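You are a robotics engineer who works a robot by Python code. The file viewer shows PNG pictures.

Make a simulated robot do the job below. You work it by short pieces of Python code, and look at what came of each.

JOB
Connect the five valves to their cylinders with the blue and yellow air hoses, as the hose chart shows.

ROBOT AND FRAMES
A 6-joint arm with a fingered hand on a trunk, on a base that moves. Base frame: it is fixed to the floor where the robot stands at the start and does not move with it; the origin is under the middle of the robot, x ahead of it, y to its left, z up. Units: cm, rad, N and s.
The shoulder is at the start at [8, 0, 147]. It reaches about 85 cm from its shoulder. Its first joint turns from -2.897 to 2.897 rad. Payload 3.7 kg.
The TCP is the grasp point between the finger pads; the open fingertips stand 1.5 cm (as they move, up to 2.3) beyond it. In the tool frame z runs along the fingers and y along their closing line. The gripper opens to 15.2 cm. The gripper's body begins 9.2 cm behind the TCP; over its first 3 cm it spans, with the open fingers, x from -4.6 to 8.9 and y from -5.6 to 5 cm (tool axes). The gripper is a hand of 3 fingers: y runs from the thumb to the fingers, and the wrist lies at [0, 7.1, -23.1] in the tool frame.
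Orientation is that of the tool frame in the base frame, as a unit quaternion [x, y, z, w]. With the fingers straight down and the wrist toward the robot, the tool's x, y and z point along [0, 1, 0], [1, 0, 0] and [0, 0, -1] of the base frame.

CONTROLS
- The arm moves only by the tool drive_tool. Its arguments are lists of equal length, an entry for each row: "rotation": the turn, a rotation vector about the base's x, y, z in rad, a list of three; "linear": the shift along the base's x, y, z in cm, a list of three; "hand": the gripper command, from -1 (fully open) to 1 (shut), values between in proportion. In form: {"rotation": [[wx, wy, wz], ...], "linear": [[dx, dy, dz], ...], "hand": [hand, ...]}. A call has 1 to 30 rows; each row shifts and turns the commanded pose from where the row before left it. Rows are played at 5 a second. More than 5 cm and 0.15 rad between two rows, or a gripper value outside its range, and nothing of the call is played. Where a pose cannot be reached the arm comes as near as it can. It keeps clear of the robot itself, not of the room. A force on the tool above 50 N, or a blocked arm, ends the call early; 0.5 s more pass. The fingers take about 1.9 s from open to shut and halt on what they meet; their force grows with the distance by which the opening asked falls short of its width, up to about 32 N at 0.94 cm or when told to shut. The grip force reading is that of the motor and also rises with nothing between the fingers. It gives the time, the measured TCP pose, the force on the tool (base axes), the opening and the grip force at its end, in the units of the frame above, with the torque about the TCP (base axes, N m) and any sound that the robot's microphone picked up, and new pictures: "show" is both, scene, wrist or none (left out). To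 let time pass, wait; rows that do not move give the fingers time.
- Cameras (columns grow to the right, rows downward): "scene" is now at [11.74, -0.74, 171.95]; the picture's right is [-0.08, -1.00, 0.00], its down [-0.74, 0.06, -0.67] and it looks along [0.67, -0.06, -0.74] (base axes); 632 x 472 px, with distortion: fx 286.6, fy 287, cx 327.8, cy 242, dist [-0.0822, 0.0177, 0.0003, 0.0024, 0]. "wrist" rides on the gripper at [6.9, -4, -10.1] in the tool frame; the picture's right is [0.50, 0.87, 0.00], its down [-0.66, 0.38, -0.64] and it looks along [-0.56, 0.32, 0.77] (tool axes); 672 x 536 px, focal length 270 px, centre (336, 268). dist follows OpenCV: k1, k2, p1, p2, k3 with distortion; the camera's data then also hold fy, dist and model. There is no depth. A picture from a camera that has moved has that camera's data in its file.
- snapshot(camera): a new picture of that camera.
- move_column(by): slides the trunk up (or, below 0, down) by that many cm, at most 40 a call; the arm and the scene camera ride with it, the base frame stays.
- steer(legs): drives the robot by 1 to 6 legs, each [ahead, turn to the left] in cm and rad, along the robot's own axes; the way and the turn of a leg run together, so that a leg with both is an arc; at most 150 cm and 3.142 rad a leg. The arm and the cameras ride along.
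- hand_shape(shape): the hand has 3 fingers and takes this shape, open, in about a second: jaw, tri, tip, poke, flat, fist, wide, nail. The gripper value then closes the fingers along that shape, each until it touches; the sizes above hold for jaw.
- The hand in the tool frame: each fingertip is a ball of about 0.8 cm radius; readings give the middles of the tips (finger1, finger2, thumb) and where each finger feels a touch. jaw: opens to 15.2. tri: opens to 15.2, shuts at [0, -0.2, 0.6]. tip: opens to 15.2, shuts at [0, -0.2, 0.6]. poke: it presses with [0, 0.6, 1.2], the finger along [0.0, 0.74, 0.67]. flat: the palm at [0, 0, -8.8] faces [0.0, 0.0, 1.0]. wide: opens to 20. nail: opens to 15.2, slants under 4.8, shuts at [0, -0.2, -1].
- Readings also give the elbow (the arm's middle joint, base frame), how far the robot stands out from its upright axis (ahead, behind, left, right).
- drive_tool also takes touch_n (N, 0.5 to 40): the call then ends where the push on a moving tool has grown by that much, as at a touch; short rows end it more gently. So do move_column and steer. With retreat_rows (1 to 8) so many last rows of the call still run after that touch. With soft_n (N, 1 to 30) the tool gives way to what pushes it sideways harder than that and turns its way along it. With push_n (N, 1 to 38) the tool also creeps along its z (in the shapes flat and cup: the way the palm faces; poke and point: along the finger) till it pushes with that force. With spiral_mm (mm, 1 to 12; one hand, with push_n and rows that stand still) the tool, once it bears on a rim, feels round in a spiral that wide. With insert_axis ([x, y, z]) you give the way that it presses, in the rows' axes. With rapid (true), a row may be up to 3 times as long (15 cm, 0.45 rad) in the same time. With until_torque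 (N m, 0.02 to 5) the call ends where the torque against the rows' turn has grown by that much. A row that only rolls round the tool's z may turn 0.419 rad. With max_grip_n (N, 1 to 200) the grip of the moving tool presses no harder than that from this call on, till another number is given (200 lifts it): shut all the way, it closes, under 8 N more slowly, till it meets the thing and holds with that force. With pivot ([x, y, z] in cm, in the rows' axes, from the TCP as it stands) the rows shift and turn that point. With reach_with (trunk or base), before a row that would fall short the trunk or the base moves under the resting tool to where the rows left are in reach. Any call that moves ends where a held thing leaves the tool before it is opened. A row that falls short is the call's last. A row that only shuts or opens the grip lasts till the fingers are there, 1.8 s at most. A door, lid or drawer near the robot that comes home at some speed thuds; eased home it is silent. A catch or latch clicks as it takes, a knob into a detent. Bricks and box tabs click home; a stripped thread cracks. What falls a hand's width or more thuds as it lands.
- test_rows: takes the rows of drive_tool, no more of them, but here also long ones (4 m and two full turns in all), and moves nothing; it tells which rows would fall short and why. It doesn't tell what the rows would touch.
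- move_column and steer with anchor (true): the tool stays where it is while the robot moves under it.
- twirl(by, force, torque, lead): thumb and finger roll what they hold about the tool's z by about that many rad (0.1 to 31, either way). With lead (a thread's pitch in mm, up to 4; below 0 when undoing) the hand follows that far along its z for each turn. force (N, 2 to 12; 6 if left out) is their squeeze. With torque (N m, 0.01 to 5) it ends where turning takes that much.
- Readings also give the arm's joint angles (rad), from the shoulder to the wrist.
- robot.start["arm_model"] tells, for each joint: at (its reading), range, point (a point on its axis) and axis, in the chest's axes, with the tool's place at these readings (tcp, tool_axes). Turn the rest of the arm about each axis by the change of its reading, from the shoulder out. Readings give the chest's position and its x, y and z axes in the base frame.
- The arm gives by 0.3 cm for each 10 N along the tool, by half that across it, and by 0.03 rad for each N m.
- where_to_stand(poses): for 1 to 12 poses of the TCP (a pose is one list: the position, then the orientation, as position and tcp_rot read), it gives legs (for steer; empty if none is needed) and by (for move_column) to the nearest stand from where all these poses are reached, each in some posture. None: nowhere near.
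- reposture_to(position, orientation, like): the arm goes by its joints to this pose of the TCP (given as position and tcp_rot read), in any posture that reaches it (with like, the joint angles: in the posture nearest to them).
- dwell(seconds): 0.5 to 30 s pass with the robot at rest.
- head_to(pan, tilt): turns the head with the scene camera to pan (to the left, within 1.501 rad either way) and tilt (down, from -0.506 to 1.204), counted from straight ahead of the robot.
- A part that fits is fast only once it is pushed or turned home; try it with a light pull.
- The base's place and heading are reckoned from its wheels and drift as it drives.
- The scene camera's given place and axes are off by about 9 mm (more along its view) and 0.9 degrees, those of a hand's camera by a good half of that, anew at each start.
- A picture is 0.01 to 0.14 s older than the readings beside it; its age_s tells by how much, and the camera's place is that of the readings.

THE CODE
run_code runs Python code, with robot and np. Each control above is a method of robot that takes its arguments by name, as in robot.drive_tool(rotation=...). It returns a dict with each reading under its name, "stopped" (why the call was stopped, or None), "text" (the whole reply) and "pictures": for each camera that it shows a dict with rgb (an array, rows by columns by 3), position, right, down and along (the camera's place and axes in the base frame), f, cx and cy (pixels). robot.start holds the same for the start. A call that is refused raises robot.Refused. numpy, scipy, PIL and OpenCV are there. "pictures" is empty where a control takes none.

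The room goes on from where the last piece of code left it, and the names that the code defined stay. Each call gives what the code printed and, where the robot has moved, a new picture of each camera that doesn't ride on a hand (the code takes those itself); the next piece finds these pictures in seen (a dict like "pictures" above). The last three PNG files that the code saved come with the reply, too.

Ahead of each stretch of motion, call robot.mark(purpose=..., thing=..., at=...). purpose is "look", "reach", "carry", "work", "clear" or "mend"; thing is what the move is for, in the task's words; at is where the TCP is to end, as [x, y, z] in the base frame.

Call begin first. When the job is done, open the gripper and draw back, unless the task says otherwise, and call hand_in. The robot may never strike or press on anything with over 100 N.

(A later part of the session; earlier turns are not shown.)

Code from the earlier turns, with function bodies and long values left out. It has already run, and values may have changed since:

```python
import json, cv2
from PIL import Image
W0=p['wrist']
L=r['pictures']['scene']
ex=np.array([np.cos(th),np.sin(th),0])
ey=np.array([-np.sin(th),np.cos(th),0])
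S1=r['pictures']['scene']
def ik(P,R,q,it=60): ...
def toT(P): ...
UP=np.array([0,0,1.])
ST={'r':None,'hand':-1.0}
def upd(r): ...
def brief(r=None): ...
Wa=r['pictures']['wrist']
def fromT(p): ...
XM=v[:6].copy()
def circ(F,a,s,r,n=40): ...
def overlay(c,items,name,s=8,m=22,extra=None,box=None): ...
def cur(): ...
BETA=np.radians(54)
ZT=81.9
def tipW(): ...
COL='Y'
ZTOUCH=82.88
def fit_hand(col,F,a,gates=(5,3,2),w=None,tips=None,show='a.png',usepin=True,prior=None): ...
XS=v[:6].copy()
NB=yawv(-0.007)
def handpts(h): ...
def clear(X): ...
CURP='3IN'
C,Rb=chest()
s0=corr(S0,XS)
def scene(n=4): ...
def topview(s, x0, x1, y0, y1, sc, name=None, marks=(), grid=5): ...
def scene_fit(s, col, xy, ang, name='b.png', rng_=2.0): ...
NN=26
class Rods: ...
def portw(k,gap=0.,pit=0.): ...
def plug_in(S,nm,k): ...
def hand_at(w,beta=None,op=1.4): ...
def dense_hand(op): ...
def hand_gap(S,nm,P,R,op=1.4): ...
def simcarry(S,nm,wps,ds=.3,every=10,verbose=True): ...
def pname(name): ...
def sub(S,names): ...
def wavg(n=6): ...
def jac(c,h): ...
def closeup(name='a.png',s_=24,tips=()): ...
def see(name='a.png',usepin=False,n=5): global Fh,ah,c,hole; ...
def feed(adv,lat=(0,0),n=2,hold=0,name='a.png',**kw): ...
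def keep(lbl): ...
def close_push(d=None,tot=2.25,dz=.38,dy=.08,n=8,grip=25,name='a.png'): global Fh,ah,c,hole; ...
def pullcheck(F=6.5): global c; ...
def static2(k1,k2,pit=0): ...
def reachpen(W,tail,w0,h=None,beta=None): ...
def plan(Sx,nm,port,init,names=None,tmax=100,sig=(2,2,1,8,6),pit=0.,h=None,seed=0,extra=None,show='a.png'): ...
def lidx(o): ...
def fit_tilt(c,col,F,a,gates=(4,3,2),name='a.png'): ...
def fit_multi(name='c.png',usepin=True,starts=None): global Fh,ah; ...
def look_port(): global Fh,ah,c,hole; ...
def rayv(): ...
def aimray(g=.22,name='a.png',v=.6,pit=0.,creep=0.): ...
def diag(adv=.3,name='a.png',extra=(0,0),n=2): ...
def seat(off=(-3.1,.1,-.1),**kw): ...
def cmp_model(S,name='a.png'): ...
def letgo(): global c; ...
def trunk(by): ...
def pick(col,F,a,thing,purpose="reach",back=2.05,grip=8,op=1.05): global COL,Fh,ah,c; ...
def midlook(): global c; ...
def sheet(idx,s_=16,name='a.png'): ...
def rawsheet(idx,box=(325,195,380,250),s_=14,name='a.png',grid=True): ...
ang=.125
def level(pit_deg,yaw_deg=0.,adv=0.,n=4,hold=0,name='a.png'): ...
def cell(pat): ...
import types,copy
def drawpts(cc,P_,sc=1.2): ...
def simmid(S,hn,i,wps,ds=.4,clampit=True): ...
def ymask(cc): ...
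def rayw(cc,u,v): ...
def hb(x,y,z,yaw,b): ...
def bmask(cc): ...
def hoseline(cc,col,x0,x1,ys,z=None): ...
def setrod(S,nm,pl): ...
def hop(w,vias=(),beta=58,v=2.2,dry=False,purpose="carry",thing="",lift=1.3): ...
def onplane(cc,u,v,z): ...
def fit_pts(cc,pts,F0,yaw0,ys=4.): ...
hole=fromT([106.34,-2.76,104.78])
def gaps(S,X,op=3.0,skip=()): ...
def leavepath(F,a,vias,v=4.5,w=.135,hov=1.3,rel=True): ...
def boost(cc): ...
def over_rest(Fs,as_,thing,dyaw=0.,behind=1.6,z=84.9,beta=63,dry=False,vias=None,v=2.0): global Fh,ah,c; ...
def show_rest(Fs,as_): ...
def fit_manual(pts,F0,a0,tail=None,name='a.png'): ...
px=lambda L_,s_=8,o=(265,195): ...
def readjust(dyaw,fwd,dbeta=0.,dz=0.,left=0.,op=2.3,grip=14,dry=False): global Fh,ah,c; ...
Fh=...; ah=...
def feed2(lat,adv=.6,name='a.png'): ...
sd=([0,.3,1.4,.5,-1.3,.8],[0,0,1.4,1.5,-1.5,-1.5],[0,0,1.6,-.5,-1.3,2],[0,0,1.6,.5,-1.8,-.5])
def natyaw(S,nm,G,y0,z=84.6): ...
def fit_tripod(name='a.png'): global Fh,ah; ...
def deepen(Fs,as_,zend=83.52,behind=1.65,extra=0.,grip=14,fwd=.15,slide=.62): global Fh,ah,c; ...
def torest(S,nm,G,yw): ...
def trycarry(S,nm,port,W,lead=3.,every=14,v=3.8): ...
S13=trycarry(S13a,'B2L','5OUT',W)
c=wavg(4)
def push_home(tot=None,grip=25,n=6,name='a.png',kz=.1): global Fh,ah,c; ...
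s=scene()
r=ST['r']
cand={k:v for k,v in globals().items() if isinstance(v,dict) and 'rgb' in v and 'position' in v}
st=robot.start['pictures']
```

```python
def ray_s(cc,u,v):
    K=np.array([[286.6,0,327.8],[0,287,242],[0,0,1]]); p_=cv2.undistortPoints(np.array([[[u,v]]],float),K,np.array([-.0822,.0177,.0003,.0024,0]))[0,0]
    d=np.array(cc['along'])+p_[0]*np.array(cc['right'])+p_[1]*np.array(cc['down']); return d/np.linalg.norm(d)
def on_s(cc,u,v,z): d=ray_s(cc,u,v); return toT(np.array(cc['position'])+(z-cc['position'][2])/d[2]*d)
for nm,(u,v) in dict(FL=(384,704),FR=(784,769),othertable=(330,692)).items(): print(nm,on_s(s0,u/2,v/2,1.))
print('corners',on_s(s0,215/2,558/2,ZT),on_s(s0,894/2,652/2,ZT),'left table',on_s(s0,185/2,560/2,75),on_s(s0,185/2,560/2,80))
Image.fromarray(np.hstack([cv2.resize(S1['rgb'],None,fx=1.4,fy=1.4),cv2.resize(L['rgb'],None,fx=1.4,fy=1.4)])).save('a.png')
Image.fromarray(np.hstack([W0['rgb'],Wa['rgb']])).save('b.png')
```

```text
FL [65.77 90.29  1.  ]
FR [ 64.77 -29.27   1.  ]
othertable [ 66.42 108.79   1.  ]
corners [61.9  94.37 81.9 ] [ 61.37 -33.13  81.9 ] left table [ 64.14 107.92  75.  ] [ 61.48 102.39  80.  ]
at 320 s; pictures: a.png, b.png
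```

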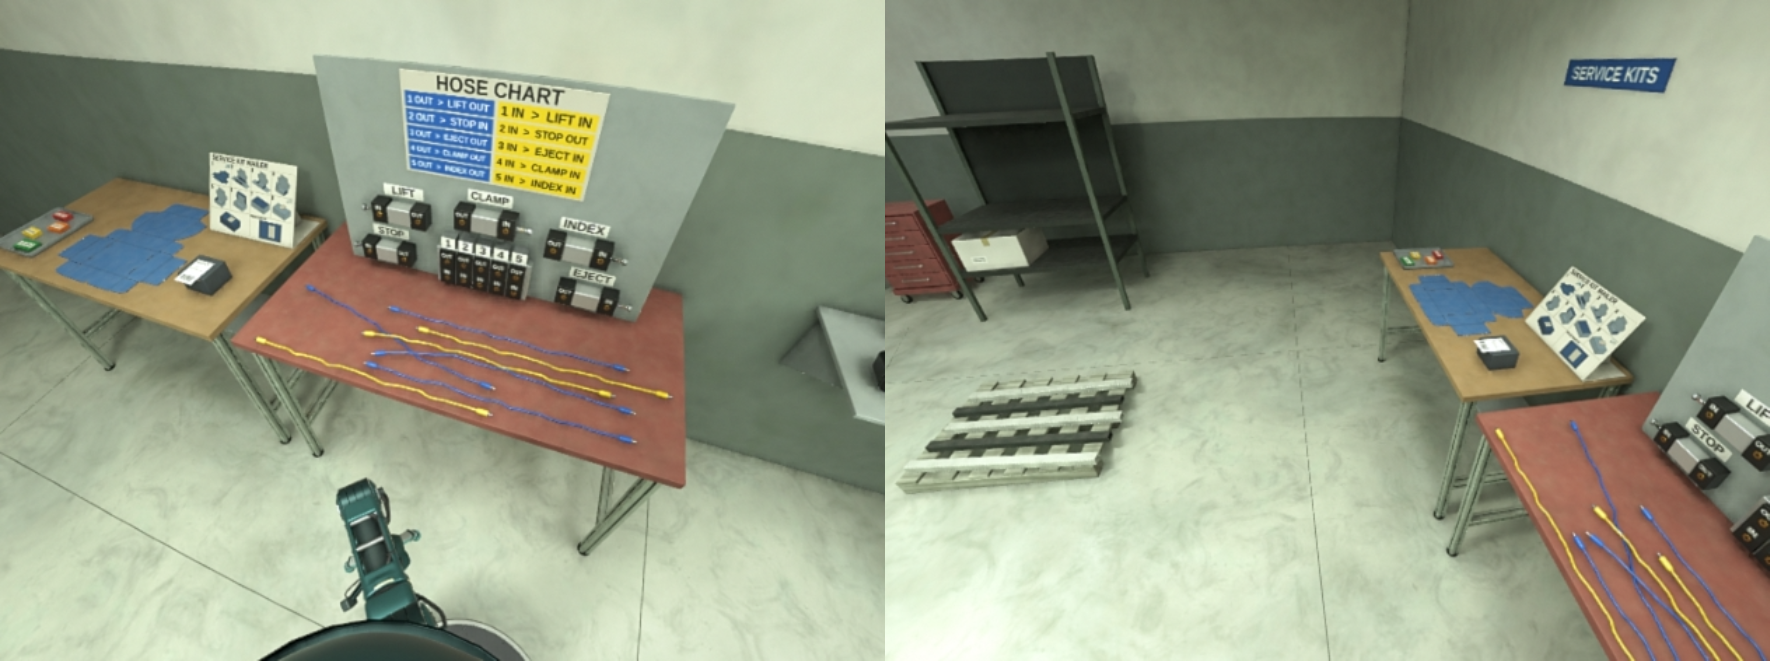

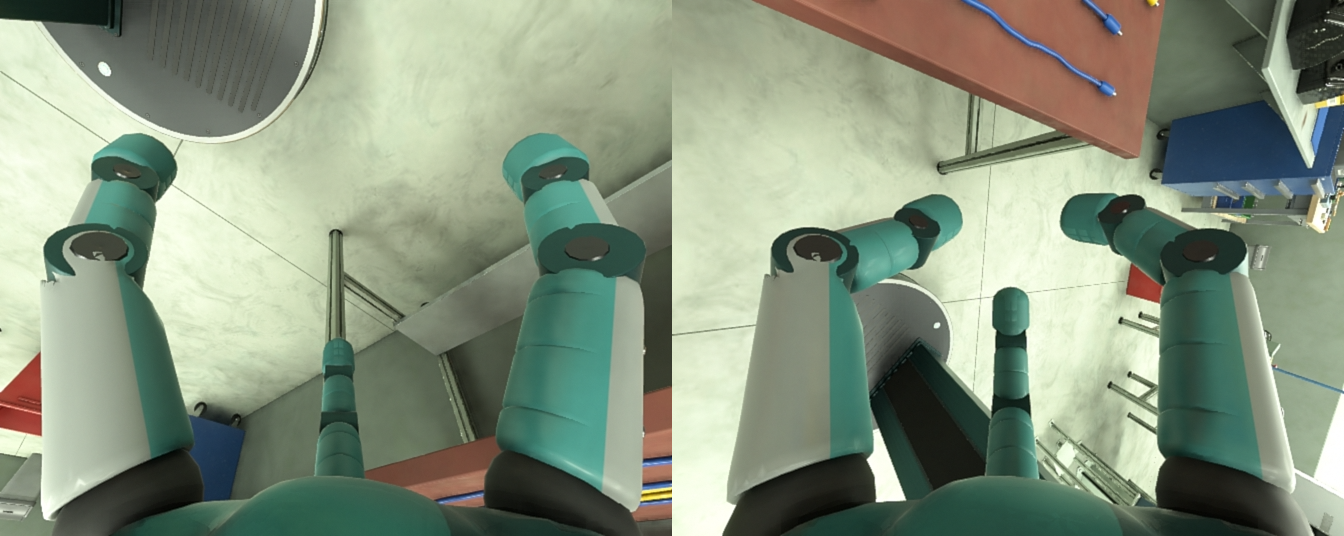

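```python
RbT=np.array([ex,ey,UP]).T
def solB(P,R,st,seeds=sd):
    Cc=fromT(np.array(st,float)); best=None
    for s_ in seeds:
        s_=np.array(s_,float); d=RbT.T@(P-Cc); s_[0]=-np.arctan2(d[1],d[0]-8)
        q,e=ik(RbT.T@(P-Cc),RbT.T@R,s_)
        if e<.02 and q[4]<0: return q
    return None
H=lambda x,y,z,yw,b:hand_at(np.array([x,y,z,yw,0.]),beta=np.radians(b))
PS={'B1L':H(90.7,55.8,82.9,71,54),'B1rest':H(81.5,55.5,83,85,60),'3OUT':H(*portw('3OUT')[:4],69),'Y3R':H(63.6,17.5,82.9,-90,54),'Y3Rrest':H(68,16,83,-80,60),'2IN':H(*portw('2IN')[:4],69),
'B3L':H(90.2,84,82.9,73,54),'B3Lrest':H(68,80,83.6,100,62),'STOPIN':H(*portw('STOP_IN')[:4],69),'Y3L':H(68,80,82.9,90,54),'STOPOUT':H(*portw('STOP_OUT')[:4],69),'B3R':H(70,20,82.9,-100,54),'2OUT':H(*portw('2OUT')[:4],69),
'B4L':H(68.4,49.3,82.9,89,54),'B4Lrest':H(76,47,83,80,60),'B4R':H(70,13,82.9,-90,54),'B4Rrest':H(80,15,83,-80,60),'LIFT':H(*portw('LIFT_OUT')[:4],69),'1OUT':H(*portw('1OUT')[:4],69)}
for st in [(47.2,54,145.3),(43,52,145.3),(40,50,143)]:
    print(st)
    for k,(P_,R_) in PS.items():
        q_=solB(P_,R_,st); print('  ',k,q_, '' if q_ is not None and q_[1]>-.31 and -1.97<q_[4]<-.4 else '<<<<')
```

```text
(47.2, 54, 145.3)
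   B1L [ 0.42  0.45  0.6   0.4  -1.74 -0.97] 
   B1rest [ 0.51  0.31  0.77  0.24 -1.9  -1.29] 
   3OUT [ 0.82  0.37  0.94  0.98 -1.41 -0.36] 
   Y3R [ 1.46 -0.22  1.5   0.75 -0.83  0.47] 
   Y3Rrest [ 1.4  -0.16  1.37  0.9  -0.8   0.2 ] 
   2IN [ 0.71  0.36  0.7   1.06 -1.19 -0.54] 
   B3L [-0.33  0.39  0.73  0.75 -1.43 -0.42] 
   B3Lrest [-0.37 -0.09  1.3   0.69 -1.76 -0.73] 
   STOPIN [-0.33  0.04  1.3   0.7  -0.52  0.54] 
   Y3L [-0.46 -0.19  1.47  0.69 -1.66 -0.43] 
   STOPOUT [ 0.12 -0.01  1.35  0.96 -0.86  0.08] 
   B3R [ 0.96 -0.21  1.49  0.18 -0.51  1.42] 
   2OUT [ 0.71  0.23  1.16  0.98 -1.37 -0.24] 
   B4L None <<<<
   B4Lrest [ 0.83  0.31  0.78  0.06 -1.93 -1.51] 
   B4R [ 1.23 -0.05  1.34  0.64 -0.69  0.72] 
   B4Rrest [ 0.95  0.01  1.2   0.66 -0.49  0.69] 
   LIFT [ 0.32 -0.    1.94  0.81 -1.4   0.44] 
   1OUT [ 0.58  0.12  1.31  0.97 -1.29 -0.13] 
(43, 52, 145.3)
   B1L None <<<<
   B1rest [ 0.41  0.49  0.46  0.31 -1.74 -1.25] 
   3OUT [ 0.71  0.44  0.82  1.   -1.3  -0.35] 
   Y3R [ 1.22 -0.25  1.52  0.64 -0.68  0.72] 
   Y3Rrest [ 1.18 -0.18  1.39  0.83 -0.64  0.4 ] 
   2IN [ 0.6   0.5   0.42  1.16 -1.05 -0.62] 
   B3L None <<<<
   B3Lrest [-0.38  0.05  1.14  0.69 -1.74 -0.73] 
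   STOPIN [-0.35  0.19  1.1   0.74 -0.48  0.5 ] 
   Y3L [-0.46 -0.05  1.34  0.69 -1.67 -0.43] 
   STOPOUT [ 0.04  0.12  1.2   0.95 -0.78  0.11] 
   B3R [ 0.74 -0.18  1.46 -0.13 -0.51  1.84] 
   2OUT [ 0.6   0.3   1.05  0.99 -1.26 -0.21] 
   B4L None <<<<
   B4Lrest [ 0.71  0.39  0.64  0.15 -1.87 -1.41] 
   B4R [ 1.05 -0.05  1.34  0.49 -0.6   0.97] 
   B4Rrest [ 0.79  0.05  1.15  0.46 -0.4   0.98] 
   LIFT [ 0.22  0.1   1.82  0.77 -1.32  0.49] 
   1OUT [ 0.47  0.2   1.2   0.98 -1.18 -0.09] 
(40, 50, 143)
   B1L None <<<<
   B1rest [ 0.34  0.49  0.56  0.37 -1.82 -1.15] 
   3OUT [ 0.63  0.45  0.9   0.99 -1.28 -0.22] 
   Y3R [ 1.03 -0.29  1.64  0.43 -0.66  1.04] 
   Y3Rrest [ 1.01 -0.22  1.52  0.62 -0.59  0.72] 
   2IN [ 0.51  0.47  0.61  1.11 -1.05 -0.43] 
   B3L None <<<<
   B3Lrest [-0.4   0.13  1.14  0.71 -1.79 -0.67] 
   STOPIN [-0.37  0.28  1.06  0.65 -0.51  0.61] 
   Y3L [-0.47  0.03  1.34  0.7  -1.72 -0.36] 
   STOPOUT [-0.02  0.19  1.2   0.88 -0.78  0.24] 
   B3R [ 0.59 -0.17  1.55 -0.29 -0.63  2.08] 
   2OUT [ 0.51  0.33  1.1   0.97 -1.23 -0.09] 
   B4L None <<<<
   B4Lrest [ 0.62  0.36  0.79  0.23 -1.97 -1.3 ] <<<<
   B4R [ 0.91 -0.08  1.46  0.3  -0.64  1.24] 
   B4Rrest [ 0.67  0.04  1.26  0.19 -0.46  1.32] 
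   LIFT [ 0.15  0.18  1.79  0.72 -1.32  0.58] 
   1OUT [ 0.38  0.25  1.22  0.94 -1.15  0.03]
at 320 s; pictures: none, as the robot has not moved
```

```python
import inspect, time
names=[k for k,v in globals().items() if callable(v) and getattr(v,'__module__',None) in (None,'__main__',__name__) and not k.startswith('_')]
s=scene(); topview(s,58,112,-36,98,11,'a.png')
from PIL import Image
Image.fromarray(s['rgb']).resize((1264,944),Image.LANCZOS).save('b.png')
```

```text
at 320 s; pictures: a.png, b.png
```

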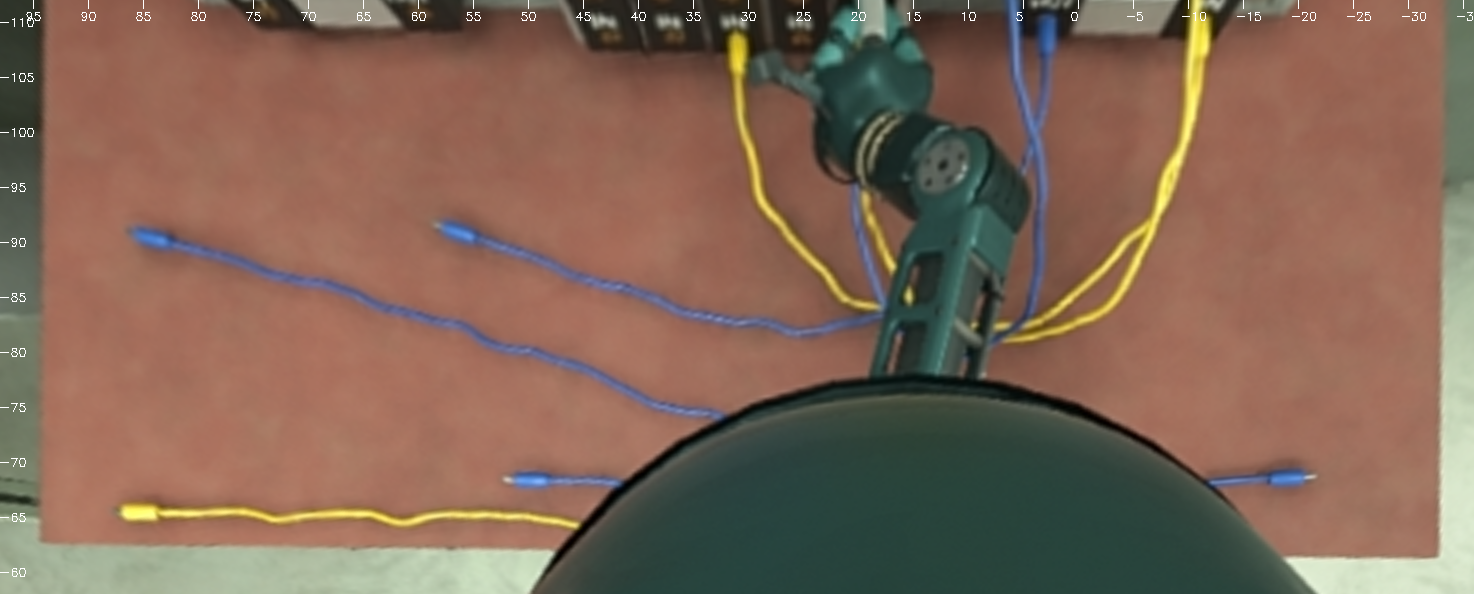

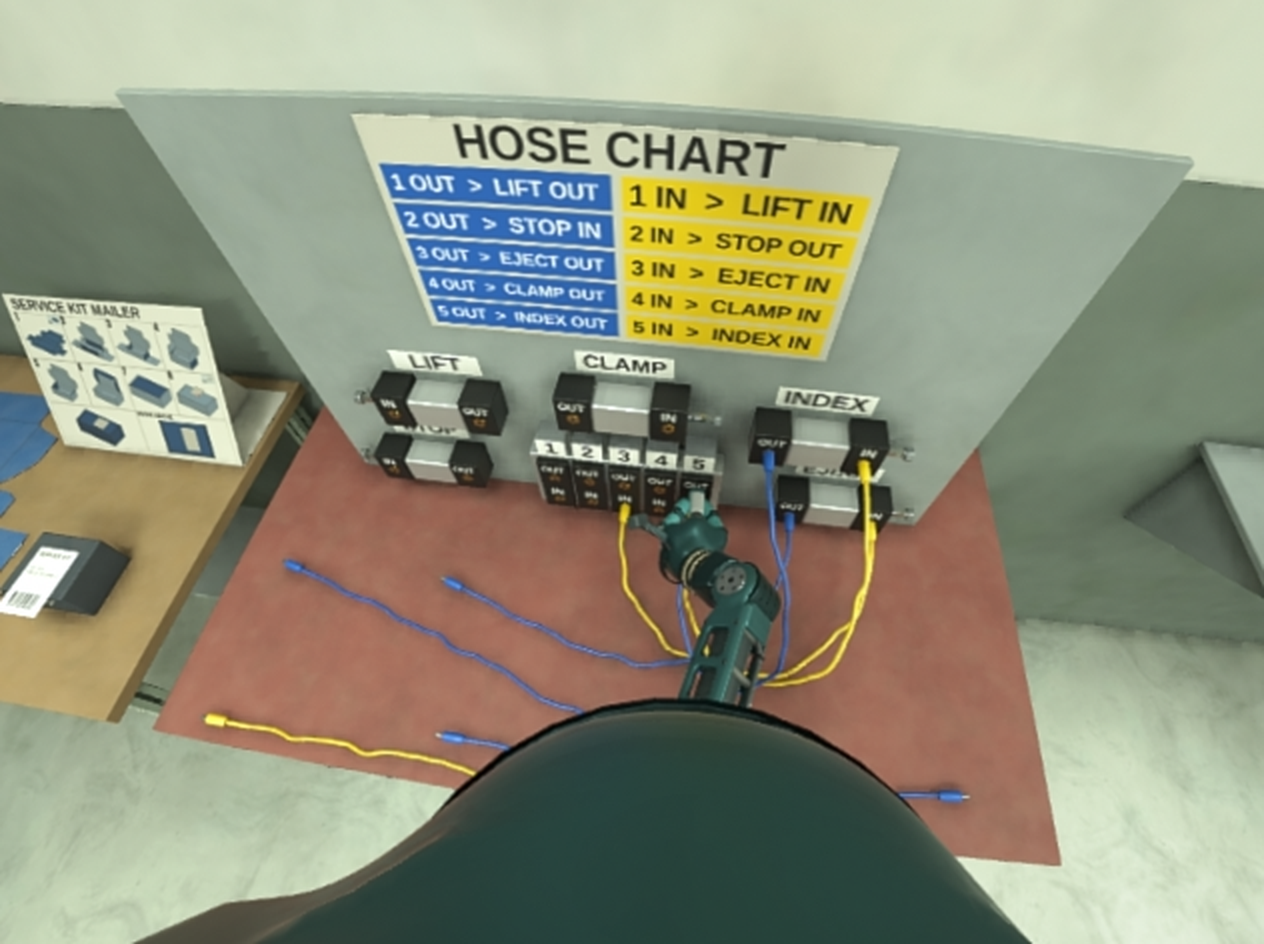

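```python
np.set_printoptions(linewidth=170,suppress=True,precision=2)
print(BETA, ZTOUCH, sd)
print(cell('PS=')[-2500:] if isinstance(cell('PS='),str) else '')
```

```text
0.9424777960769379 82.88 ([0, 0.3, 1.4, 0.5, -1.3, 0.8], [0, 0, 1.4, 1.5, -1.5, -1.5], [0, 0, 1.6, -0.5, -1.3, 2], [0, 0, 1.6, 0.5, -1.8, -0.5])
at 320 s; pictures: none, as the robot has not moved
```

```python
print(list(PS.keys()))
for k,v in PS.items(): print(k,toT(v[0]))
```

```text
['B1L', 'B1rest', '3OUT', 'Y3R', 'Y3Rrest', '2IN', 'B3L', 'B3Lrest', 'STOPIN', 'Y3L', 'STOPOUT', 'B3R', '2OUT', 'B4L', 'B4Lrest', 'B4R', 'B4Rrest', 'LIFT', '1OUT']
B1L [90.7  55.79 83.9 ]
B1rest [81.49 55.38 83.99]
3OUT [102.93  30.82  93.13]
Y3R [63.6  17.52 83.9 ]
Y3Rrest [67.98 16.12 83.99]
2IN [102.97  36.37  86.98]
B3L [90.2  83.99 83.9 ]
B3Lrest [68.03 79.85 84.59]
STOPIN [103.21  69.61  90.21]
Y3L [68.   79.98 83.9 ]
STOPOUT [103.12  56.69  90.21]
B3R [70.   20.01 83.9 ]
2OUT [102.97  36.37  93.13]
B4L [68.4  49.28 83.9 ]
B4Lrest [75.98 46.88 83.99]
B4R [70.   13.02 83.9 ]
B4Rrest [79.98 15.12 83.99]
LIFT [103.07  50.74 105.56]
1OUT [103.    41.92  93.13]
at 320 s; pictures: none, as the robot has not moved
```

```python
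PS2=dict(PS); PS2['B4R0']=H(68.4,-18.3,82.88,-86,54); PS2['B4R0rest']=H(81,8,83,70,62)
def tab(stands,keys):
    for k in keys:
        row=[]
        for st in stands:
            q=solB(*PS2[k],st)
            row.append('   --   ' if q is None else '%4.1f/%4.1f'%(q[1],q[4]))
        print('%-9s'%k,' | '.join(row))
print(toT(C), ST['r']['trunk travel left (down, up)'])
st=[(47.2,20.2,h) for h in (135,140,145.3,150)]+[(47.2,40,145.3),(47.2,45,145.3),(47.2,50,145.3),(47.2,54,145.3),(47.2,54,148)]
print(st); tab(st,list(PS2))
```

```text
[ 47.41  20.24 139.97] [-81.4, 2.6]
[(47.2, 20.2, 135), (47.2, 20.2, 140), (47.2, 20.2, 145.3), (47.2, 20.2, 150), (47.2, 40, 145.3), (47.2, 45, 145.3), (47.2, 50, 145.3), (47.2, 54, 145.3), (47.2, 54, 148)]
B1L        0.3/-1.7 |  0.4/-1.5 |  0.5/-1.2 |    --    |  0.3/-1.7 |  0.3/-1.7 |  0.4/-1.8 |  0.5/-1.7 |    --   
B1rest     0.2/-1.8 |  0.2/-1.6 |  0.3/-1.4 |    --    |  0.1/-1.8 |  0.2/-1.9 |  0.2/-1.9 |  0.3/-1.9 |    --   
3OUT      -0.1/-1.0 | -0.1/-0.9 | -0.0/-0.7 |  0.0/-0.6 |  0.1/-1.2 |  0.2/-1.3 |  0.3/-1.4 |  0.4/-1.4 |  0.4/-1.3
Y3R          --    | -1.1/-0.7 | -1.0/-0.7 | -0.9/-0.7 | -0.6/-0.6 | -0.5/-0.7 | -0.3/-0.8 | -0.2/-0.8 | -0.2/-0.8
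Y3Rrest      --    | -1.1/-0.9 | -0.9/-0.8 | -0.8/-0.8 | -0.5/-0.5 | -0.4/-0.7 | -0.3/-0.8 | -0.2/-0.8 | -0.1/-0.7
2IN       -0.0/-0.8 |  0.0/-0.6 |  0.1/-0.4 |  0.2/-0.3 |  0.1/-1.0 |  0.1/-1.1 |  0.2/-1.2 |  0.4/-1.2 |    --   
B3L          --    |    --    |    --    |    --    |    --    |    --    |  0.5/-1.3 |  0.4/-1.4 |    --   
B3Lrest    0.7/-1.3 |    --    |    --    |    --    |  0.2/-1.4 |  0.0/-1.6 | -0.0/-1.7 | -0.1/-1.8 | -0.0/-1.7
STOPIN       --    |    --    |    --    |    --    |  0.3/-0.3 |  0.2/-0.4 |  0.1/-0.4 |  0.0/-0.5 |  0.1/-0.4
Y3L        0.6/-1.3 |    --    |    --    |    --    |  0.1/-1.4 | -0.0/-1.5 | -0.1/-1.6 | -0.2/-1.7 | -0.1/-1.6
STOPOUT    0.3/-0.7 |  0.4/-0.5 |  0.5/-0.1 |    --    |  0.0/-0.5 |  0.0/-0.6 | -0.0/-0.7 | -0.0/-0.9 |  0.0/-0.8
B3R       -0.3/-1.8 | -0.2/-1.7 | -0.2/-1.5 | -0.1/-1.4 | -0.4/-0.7 | -0.4/-0.5 | -0.3/-0.5 | -0.2/-0.5 | -0.2/-0.4
2OUT      -0.0/-1.0 | -0.0/-0.8 |  0.0/-0.6 |  0.1/-0.5 | -0.0/-1.1 |  0.1/-1.2 |  0.1/-1.3 |  0.2/-1.4 |  0.3/-1.3
B4L       -0.2/-1.9 | -0.2/-1.7 | -0.1/-1.6 | -0.1/-1.4 |    --    |    --    |    --    |    --    |  0.1/-1.9
B4Lrest   -0.1/-1.9 | -0.1/-1.7 | -0.1/-1.6 |  0.0/-1.4 | -0.0/-2.0 |  0.1/-2.0 |  0.2/-2.0 |  0.3/-1.9 |  0.5/-1.6
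B4R          --    | -1.1/-1.1 | -1.0/-1.0 | -0.8/-1.0 | -0.4/-0.5 | -0.3/-0.6 | -0.2/-0.7 | -0.1/-0.7 | -0.0/-0.6
B4Rrest   -0.3/-1.3 | -1.2/-1.1 | -1.0/-1.0 |    --    | -0.3/-0.4 | -0.2/-0.4 | -0.1/-0.4 |  0.0/-0.5 |  0.1/-0.4
LIFT       0.3/-1.3 |  0.3/-1.1 |  0.2/-0.9 |  0.2/-0.7 | -0.0/-1.1 | -0.0/-1.2 | -0.0/-1.3 | -0.0/-1.4 | -0.0/-1.3
1OUT       0.1/-0.9 |  0.1/-0.7 |  0.1/-0.5 |  0.1/-0.3 | -0.0/-1.0 | -0.0/-1.1 |  0.1/-1.2 |  0.1/-1.3 |  0.1/-1.2
B4R0      -0.2/-1.1 | -0.2/-1.0 | -0.1/-0.8 | -0.1/-0.6 |    --    |    --    |    --    |    --    |    --   
B4R0rest     --    |    --    |    --    |    --    |    --    |    --    |    --    |    --    |    --
at 320 s; pictures: none, as the robot has not moved
```

```python
print(S13.names, NN, S13.fix.keys())
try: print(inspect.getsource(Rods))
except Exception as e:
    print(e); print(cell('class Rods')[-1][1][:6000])
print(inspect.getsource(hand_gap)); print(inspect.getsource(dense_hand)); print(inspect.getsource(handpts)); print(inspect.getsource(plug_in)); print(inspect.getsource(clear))
cmp_model(S13,'a.png'); S13.draw('b.png')
```

```text
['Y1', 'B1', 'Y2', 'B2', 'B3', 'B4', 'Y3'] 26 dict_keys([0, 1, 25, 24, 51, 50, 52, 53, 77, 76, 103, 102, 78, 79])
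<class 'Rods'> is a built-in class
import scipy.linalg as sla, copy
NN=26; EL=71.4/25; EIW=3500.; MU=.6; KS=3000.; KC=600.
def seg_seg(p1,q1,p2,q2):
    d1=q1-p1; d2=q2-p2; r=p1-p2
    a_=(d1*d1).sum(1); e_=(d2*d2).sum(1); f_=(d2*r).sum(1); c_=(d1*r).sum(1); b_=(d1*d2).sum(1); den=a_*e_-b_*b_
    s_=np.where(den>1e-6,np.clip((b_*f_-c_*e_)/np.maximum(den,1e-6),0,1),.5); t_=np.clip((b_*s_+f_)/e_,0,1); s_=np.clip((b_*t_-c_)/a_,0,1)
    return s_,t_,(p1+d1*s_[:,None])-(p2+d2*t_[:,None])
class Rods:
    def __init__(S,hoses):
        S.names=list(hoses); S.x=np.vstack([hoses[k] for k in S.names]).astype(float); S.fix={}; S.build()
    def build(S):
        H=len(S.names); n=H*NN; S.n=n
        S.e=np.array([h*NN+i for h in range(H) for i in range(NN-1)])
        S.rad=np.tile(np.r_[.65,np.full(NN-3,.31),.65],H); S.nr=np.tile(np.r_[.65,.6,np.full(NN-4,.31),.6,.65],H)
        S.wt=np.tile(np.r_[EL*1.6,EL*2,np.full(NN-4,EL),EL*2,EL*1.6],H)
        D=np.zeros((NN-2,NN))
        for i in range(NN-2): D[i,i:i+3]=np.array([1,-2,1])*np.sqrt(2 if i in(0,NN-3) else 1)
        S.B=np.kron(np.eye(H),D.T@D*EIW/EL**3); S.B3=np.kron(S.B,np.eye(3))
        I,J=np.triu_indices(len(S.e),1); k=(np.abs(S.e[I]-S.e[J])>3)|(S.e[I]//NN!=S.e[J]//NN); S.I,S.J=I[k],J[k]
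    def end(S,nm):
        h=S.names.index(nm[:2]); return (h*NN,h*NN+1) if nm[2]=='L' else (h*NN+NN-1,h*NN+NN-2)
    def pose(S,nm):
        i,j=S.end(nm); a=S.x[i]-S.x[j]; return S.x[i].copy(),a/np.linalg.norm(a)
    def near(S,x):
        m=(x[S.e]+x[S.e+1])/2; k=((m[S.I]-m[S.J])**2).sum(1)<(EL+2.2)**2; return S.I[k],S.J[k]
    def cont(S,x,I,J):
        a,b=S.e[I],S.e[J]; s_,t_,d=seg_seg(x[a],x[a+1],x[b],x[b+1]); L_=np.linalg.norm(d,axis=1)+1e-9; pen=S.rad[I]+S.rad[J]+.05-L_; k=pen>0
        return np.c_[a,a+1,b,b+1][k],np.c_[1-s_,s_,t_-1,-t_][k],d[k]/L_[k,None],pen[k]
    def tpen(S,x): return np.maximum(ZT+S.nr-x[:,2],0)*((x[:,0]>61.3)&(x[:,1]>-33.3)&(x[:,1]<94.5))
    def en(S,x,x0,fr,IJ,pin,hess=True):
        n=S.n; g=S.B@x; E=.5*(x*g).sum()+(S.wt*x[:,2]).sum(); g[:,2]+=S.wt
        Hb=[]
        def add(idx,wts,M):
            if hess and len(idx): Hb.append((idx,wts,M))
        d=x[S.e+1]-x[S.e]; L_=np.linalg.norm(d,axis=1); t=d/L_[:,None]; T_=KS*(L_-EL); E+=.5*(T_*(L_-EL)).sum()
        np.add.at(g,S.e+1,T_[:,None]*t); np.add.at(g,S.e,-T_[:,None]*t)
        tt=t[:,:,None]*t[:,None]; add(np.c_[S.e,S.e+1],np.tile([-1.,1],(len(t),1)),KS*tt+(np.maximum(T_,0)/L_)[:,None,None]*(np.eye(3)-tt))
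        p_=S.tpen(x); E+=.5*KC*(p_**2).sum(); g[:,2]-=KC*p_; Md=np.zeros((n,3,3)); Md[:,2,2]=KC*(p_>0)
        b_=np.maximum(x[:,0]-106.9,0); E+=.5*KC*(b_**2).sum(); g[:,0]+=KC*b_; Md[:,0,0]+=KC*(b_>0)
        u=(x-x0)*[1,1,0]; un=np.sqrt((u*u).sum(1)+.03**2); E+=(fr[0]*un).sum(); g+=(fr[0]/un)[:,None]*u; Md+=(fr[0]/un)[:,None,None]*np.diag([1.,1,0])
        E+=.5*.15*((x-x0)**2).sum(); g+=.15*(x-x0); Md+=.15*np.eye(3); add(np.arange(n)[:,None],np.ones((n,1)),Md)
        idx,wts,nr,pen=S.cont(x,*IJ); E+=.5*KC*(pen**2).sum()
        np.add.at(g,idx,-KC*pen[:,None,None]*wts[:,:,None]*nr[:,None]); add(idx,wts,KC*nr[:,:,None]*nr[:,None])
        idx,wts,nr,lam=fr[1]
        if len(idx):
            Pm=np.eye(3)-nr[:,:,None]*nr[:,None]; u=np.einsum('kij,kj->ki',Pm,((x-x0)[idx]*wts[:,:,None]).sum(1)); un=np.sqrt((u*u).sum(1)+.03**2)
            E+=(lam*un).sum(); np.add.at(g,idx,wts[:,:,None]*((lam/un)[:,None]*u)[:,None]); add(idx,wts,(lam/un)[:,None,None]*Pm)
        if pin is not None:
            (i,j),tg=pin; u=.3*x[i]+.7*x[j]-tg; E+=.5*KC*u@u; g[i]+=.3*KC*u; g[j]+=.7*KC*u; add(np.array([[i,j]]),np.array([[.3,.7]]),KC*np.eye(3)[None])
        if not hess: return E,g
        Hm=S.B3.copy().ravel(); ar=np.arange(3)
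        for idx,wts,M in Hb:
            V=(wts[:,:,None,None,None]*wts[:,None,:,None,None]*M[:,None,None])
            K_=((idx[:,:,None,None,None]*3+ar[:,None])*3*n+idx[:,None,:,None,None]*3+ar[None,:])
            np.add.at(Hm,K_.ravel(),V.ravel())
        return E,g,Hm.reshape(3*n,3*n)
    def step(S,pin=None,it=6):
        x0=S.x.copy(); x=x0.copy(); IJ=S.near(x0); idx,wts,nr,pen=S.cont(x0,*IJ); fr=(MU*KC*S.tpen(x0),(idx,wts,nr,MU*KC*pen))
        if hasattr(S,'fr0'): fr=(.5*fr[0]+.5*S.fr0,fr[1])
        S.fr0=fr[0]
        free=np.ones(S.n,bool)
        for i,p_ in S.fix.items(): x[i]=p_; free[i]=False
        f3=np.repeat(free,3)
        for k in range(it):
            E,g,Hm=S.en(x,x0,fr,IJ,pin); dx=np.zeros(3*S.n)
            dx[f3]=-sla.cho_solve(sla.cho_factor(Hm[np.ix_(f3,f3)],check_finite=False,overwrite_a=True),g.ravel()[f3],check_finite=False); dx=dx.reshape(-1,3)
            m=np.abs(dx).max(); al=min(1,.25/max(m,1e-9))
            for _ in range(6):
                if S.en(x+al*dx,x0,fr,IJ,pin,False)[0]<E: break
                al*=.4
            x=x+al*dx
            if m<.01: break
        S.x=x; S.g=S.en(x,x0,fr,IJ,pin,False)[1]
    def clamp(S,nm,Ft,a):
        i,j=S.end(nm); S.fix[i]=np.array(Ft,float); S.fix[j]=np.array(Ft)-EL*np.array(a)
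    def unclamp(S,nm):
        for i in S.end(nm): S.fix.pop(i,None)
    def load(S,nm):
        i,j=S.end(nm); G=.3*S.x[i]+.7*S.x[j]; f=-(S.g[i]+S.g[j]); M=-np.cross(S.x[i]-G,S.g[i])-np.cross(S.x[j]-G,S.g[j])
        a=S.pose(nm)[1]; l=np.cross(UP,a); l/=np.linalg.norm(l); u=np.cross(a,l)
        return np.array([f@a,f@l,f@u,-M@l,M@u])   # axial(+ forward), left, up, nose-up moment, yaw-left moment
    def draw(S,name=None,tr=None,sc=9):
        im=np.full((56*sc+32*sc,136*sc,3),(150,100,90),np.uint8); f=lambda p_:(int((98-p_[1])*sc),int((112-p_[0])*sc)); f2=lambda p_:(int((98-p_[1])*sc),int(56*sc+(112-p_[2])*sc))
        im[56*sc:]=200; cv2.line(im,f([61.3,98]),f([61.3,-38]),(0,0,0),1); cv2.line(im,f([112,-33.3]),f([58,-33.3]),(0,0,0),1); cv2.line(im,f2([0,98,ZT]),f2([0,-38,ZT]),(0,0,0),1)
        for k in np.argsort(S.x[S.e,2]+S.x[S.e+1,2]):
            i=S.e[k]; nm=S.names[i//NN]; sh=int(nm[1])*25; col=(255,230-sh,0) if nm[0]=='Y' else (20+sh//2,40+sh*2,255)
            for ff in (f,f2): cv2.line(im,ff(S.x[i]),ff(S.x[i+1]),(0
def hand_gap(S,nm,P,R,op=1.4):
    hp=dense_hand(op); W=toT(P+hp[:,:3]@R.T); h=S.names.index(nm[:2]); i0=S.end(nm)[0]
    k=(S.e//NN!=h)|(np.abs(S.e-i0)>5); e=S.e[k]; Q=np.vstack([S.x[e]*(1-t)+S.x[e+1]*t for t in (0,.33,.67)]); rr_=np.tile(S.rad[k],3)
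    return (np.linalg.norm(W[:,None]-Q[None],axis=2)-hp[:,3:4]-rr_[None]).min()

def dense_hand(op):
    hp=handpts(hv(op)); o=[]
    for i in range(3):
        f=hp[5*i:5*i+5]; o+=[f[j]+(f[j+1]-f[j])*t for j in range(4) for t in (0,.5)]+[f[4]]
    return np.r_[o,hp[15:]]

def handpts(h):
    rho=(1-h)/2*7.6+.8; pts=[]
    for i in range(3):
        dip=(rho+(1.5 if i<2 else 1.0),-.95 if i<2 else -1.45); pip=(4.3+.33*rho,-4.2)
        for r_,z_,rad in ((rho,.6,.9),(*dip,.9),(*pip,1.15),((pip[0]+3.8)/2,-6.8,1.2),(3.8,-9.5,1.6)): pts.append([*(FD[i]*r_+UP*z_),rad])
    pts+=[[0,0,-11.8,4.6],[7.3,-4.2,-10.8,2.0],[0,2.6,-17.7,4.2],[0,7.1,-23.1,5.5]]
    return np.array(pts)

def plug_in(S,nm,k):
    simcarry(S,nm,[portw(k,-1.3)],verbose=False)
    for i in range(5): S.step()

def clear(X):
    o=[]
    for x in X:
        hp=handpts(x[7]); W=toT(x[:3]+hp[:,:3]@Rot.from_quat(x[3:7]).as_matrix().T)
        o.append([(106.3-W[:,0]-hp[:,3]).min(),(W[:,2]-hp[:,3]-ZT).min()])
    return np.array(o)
at 320 s; pictures: a.png, b.png
```

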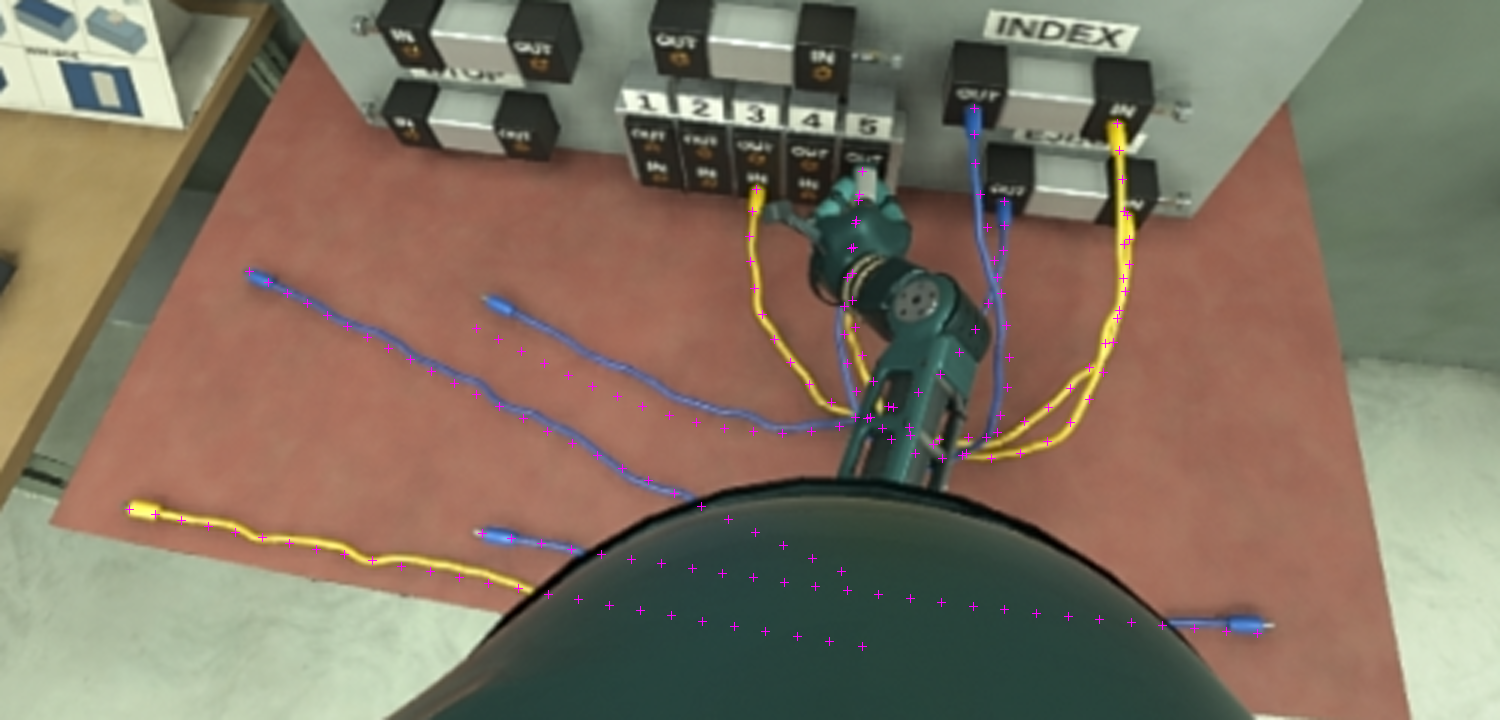

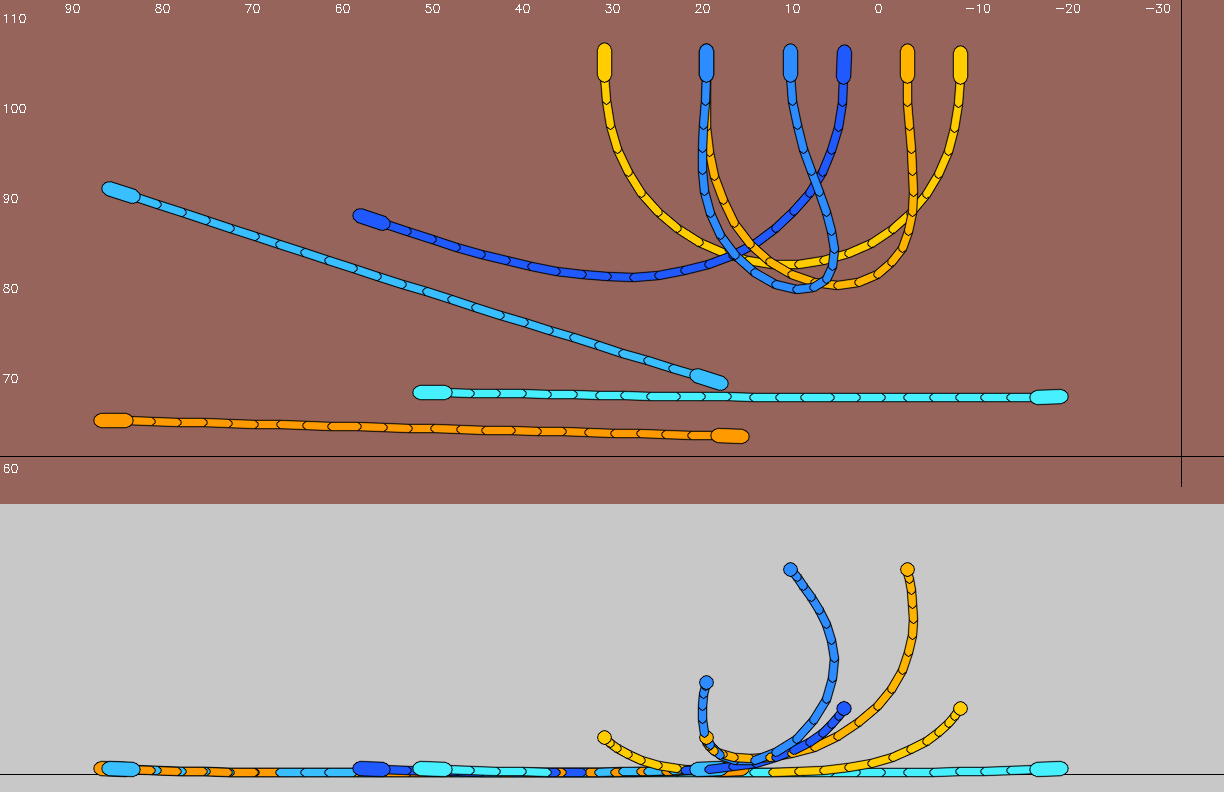

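```python
F1L,a1L=scene_fit(s,'B',(91.4,57.8),71,name=None)
print(hoseline(s,'B',76,95,[26,30,34,38,42,46,50,52,54,56,58,60]))
S14=copy.deepcopy(S13); h=S14.names.index('B1'); xb=S14.x[h*NN:(h+1)*NN].copy(); print(xb.round(1).tolist())
```

```text
scene plug [91.41 57.77] 71.2 cost 0.037
[(26, [81.99], [np.float64(0.56)]), (30, [82.81], [np.float64(0.48)]), (34, [83.43], [np.float64(0.64)]), (38, [84.73], [np.float64(0.64)]), (42, [77.07, 86.13], [np.float64(0.6), np.float64(0.64)]), (46, [78.9, 87.08], [np.float64(0.66), np.float64(0.46)]), (50, [80.16, 88.88], [np.float64(0.58), np.float64(0.54)]), (52, [80.45, 89.54], [np.float64(0.56), np.float64(0.7)]), (54, [81.11, 90.25], [np.float64(0.68), np.float64(0.72)]), (56, [82.43, 90.9], [np.float64(0.56), np.float64(1.7)]), (58, [82.83, 91.37], [np.float64(0.6), np.float64(0.88)]), (60, [83.36], [np.float64(0.54)])]
[[88.1, 58.1, 82.6], [87.2, 55.4, 82.5], [86.3, 52.7, 82.4], [85.4, 50.0, 82.3], [84.6, 47.2, 82.2], [83.7, 44.5, 82.2], [83.0, 41.7, 82.2], [82.4, 39.0, 82.2], [81.8, 36.2, 82.2], [81.5, 33.3, 82.2], [81.2, 30.5, 82.2], [81.2, 27.6, 82.2], [81.4, 24.8, 82.2], [81.9, 22.0, 82.3], [82.6, 19.2, 82.5], [83.7, 16.6, 82.8], [85.0, 14.1, 83.2], [86.6, 11.8, 83.8], [88.4, 9.8, 84.6], [90.5, 8.1, 85.5], [92.8, 6.7, 86.5], [95.3, 5.6, 87.5], [97.9, 4.8, 88.4], [100.6, 4.4, 89.0], [103.4, 4.2, 89.2], [106.3, 4.2, 89.2]]
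at 320 s; pictures: none, as the robot has not moved
```

```python
t0=time.time()
setrod(S14,'B1',[(91.4,57.8),(90.45,55.0),(88.8,50),(87.2,46),(84.8,38),(82.8,30),(82,25)]+[tuple(p_) for p_ in xb[14:]])
for i,p_ in S14.fix.items(): S14.x[i]=p_
for i in range(4): S14.step()
print(S14.pose('B1L'))
yw=natyaw(S14,'B1L',(82.8,57.0),90,z=84.0); print(time.time()-t0)
for k,t in cell('trycarry(')[-2:]: print(k,t[:1500])
```

```text
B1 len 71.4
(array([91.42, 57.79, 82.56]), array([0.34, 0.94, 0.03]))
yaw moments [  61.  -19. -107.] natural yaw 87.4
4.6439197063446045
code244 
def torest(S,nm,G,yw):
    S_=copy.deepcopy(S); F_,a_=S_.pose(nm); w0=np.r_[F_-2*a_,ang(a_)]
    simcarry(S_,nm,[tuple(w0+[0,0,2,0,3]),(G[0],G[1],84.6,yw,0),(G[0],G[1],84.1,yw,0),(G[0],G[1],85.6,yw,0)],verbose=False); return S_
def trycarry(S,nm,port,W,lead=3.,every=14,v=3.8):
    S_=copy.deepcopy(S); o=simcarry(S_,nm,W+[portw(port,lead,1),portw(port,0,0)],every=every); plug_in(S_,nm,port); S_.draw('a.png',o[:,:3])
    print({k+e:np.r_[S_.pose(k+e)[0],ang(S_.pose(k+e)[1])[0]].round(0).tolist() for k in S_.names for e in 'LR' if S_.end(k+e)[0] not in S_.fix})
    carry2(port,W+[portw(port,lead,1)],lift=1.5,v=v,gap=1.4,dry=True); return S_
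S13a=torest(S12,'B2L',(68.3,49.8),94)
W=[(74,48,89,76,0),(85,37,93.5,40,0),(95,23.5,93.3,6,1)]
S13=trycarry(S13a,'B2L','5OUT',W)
at 320 s; pictures: none, as the robot has not moved
```

```python
def simport(S,nm,port,W,every=16,lead=3.):
    S_=copy.deepcopy(S); o=simcarry(S_,nm,W+[portw(port,lead,1),portw(port,0,0)],every=every); plug_in(S_,nm,port)
    print('gap at home', [round(hand_gap(S_,nm,*hand_at(portw(port,-1.3),beta=np.radians(b))),1) for b in (62,67)])
    print({k+e:np.r_[S_.pose(k+e)[0],ang(S_.pose(k+e)[1])[0]].round(0).tolist() for k in S_.names for e in 'LR' if S_.end(k+e)[0] not in S_.fix})
    return S_,o
S14a=torest(S14,'B1L',(82.8,57),87)
S15,o=simport(S14a,'B1L','3OUT',[(85.5,51,89.5,64,0),(91,40,93.3,28,0),(96.5,33,93.2,6,1)])
S15.draw('a.png',o[:,:3])
S15a=torest(S15,'Y3R',(70.1,19.6),-72)
S16,o=simport(S15a,'Y3R','2IN',[(76,22,88,-55,0),(86,29,89.5,-25,0),(95,35,88,-6,1)])
S16.draw('b.png',o[:,:3])
```

```text
x    y    z  yaw pit | axial left up  Mnose Myaw gap_mm
[[  83   57   86   86    0   21    3  -27  168  -29   24]
 [  85   53   88   72    0   50   14  -20  200 -156   54]
 [  86   49   90   58    0   41   22  -19  209 -212   82]
 [  89   45   92   44    0   33   27  -17  200 -241   83]
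 [  91   41   93   31    0   24   28  -17  195 -237   84]
 [  93   37   93   19    0   17   28  -18  185 -231   82]
 [  96   33   93    7    1   12   27  -19  182 -213   70]
 [ 100   31   92    0    1    5   24  -24  197 -170   52]
 [ 103   31   92    0    0    0   18  -29  228 -118   49]]
gap at home [np.float64(4.8), np.float64(4.8)]
{'B3L': [91.0, 86.0, 83.0, 72.0], 'B3R': [69.0, 18.0, 83.0, -107.0], 'B4L': [68.0, 51.0, 83.0, 89.0], 'B4R': [68.0, -20.0, 83.0, -90.0], 'Y3L': [65.0, 87.0, 83.0, 89.0], 'Y3R': [63.0, 15.0, 83.0, -91.0]}
   x    y    z  yaw pit | axial left up  Mnose Myaw gap_mm
[[  70   20   86  -71    0    6   -2  -28  166   -6   17]
 [  75   21   87  -59    0    4   -2  -31  201  -24   39]
 [  78   24   88  -48    0   13   -6  -29  215  -11   42]
 [  82   26   89  -36    0    6   -4  -31  227  -34   32]
 [  86   29   89  -24    0   -4    1  -34  235  -88   17]
 [  90   32   89  -16    0  -36   -6  -23  235 -152   10]
 [  94   34   88   -8    1  -29   11  -34  185 -147   -3]
 [  98   36   87   -2    1  -35   15  -30  136 -175   -3]
 [ 103   36   86    0    0  -29   17  -29  130 -201    1]
 [ 103   36   86    0    0  -29   17  -29  132 -201    1]]
gap at home [np.float64(0.2), np.float64(0.4)]
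{'B3L': [91.0, 86.0, 83.0, 72.0], 'B3R': [69.0, 18.0, 83.0, -107.0], 'B4L': [74.0, 51.0, 83.0, 73.0], 'B4R': [68.0, -20.0, 83.0, -90.0], 'Y3L': [63.0, 85.0, 83.0, 100.0]}
at 320 s; pictures: a.png, b.png
```

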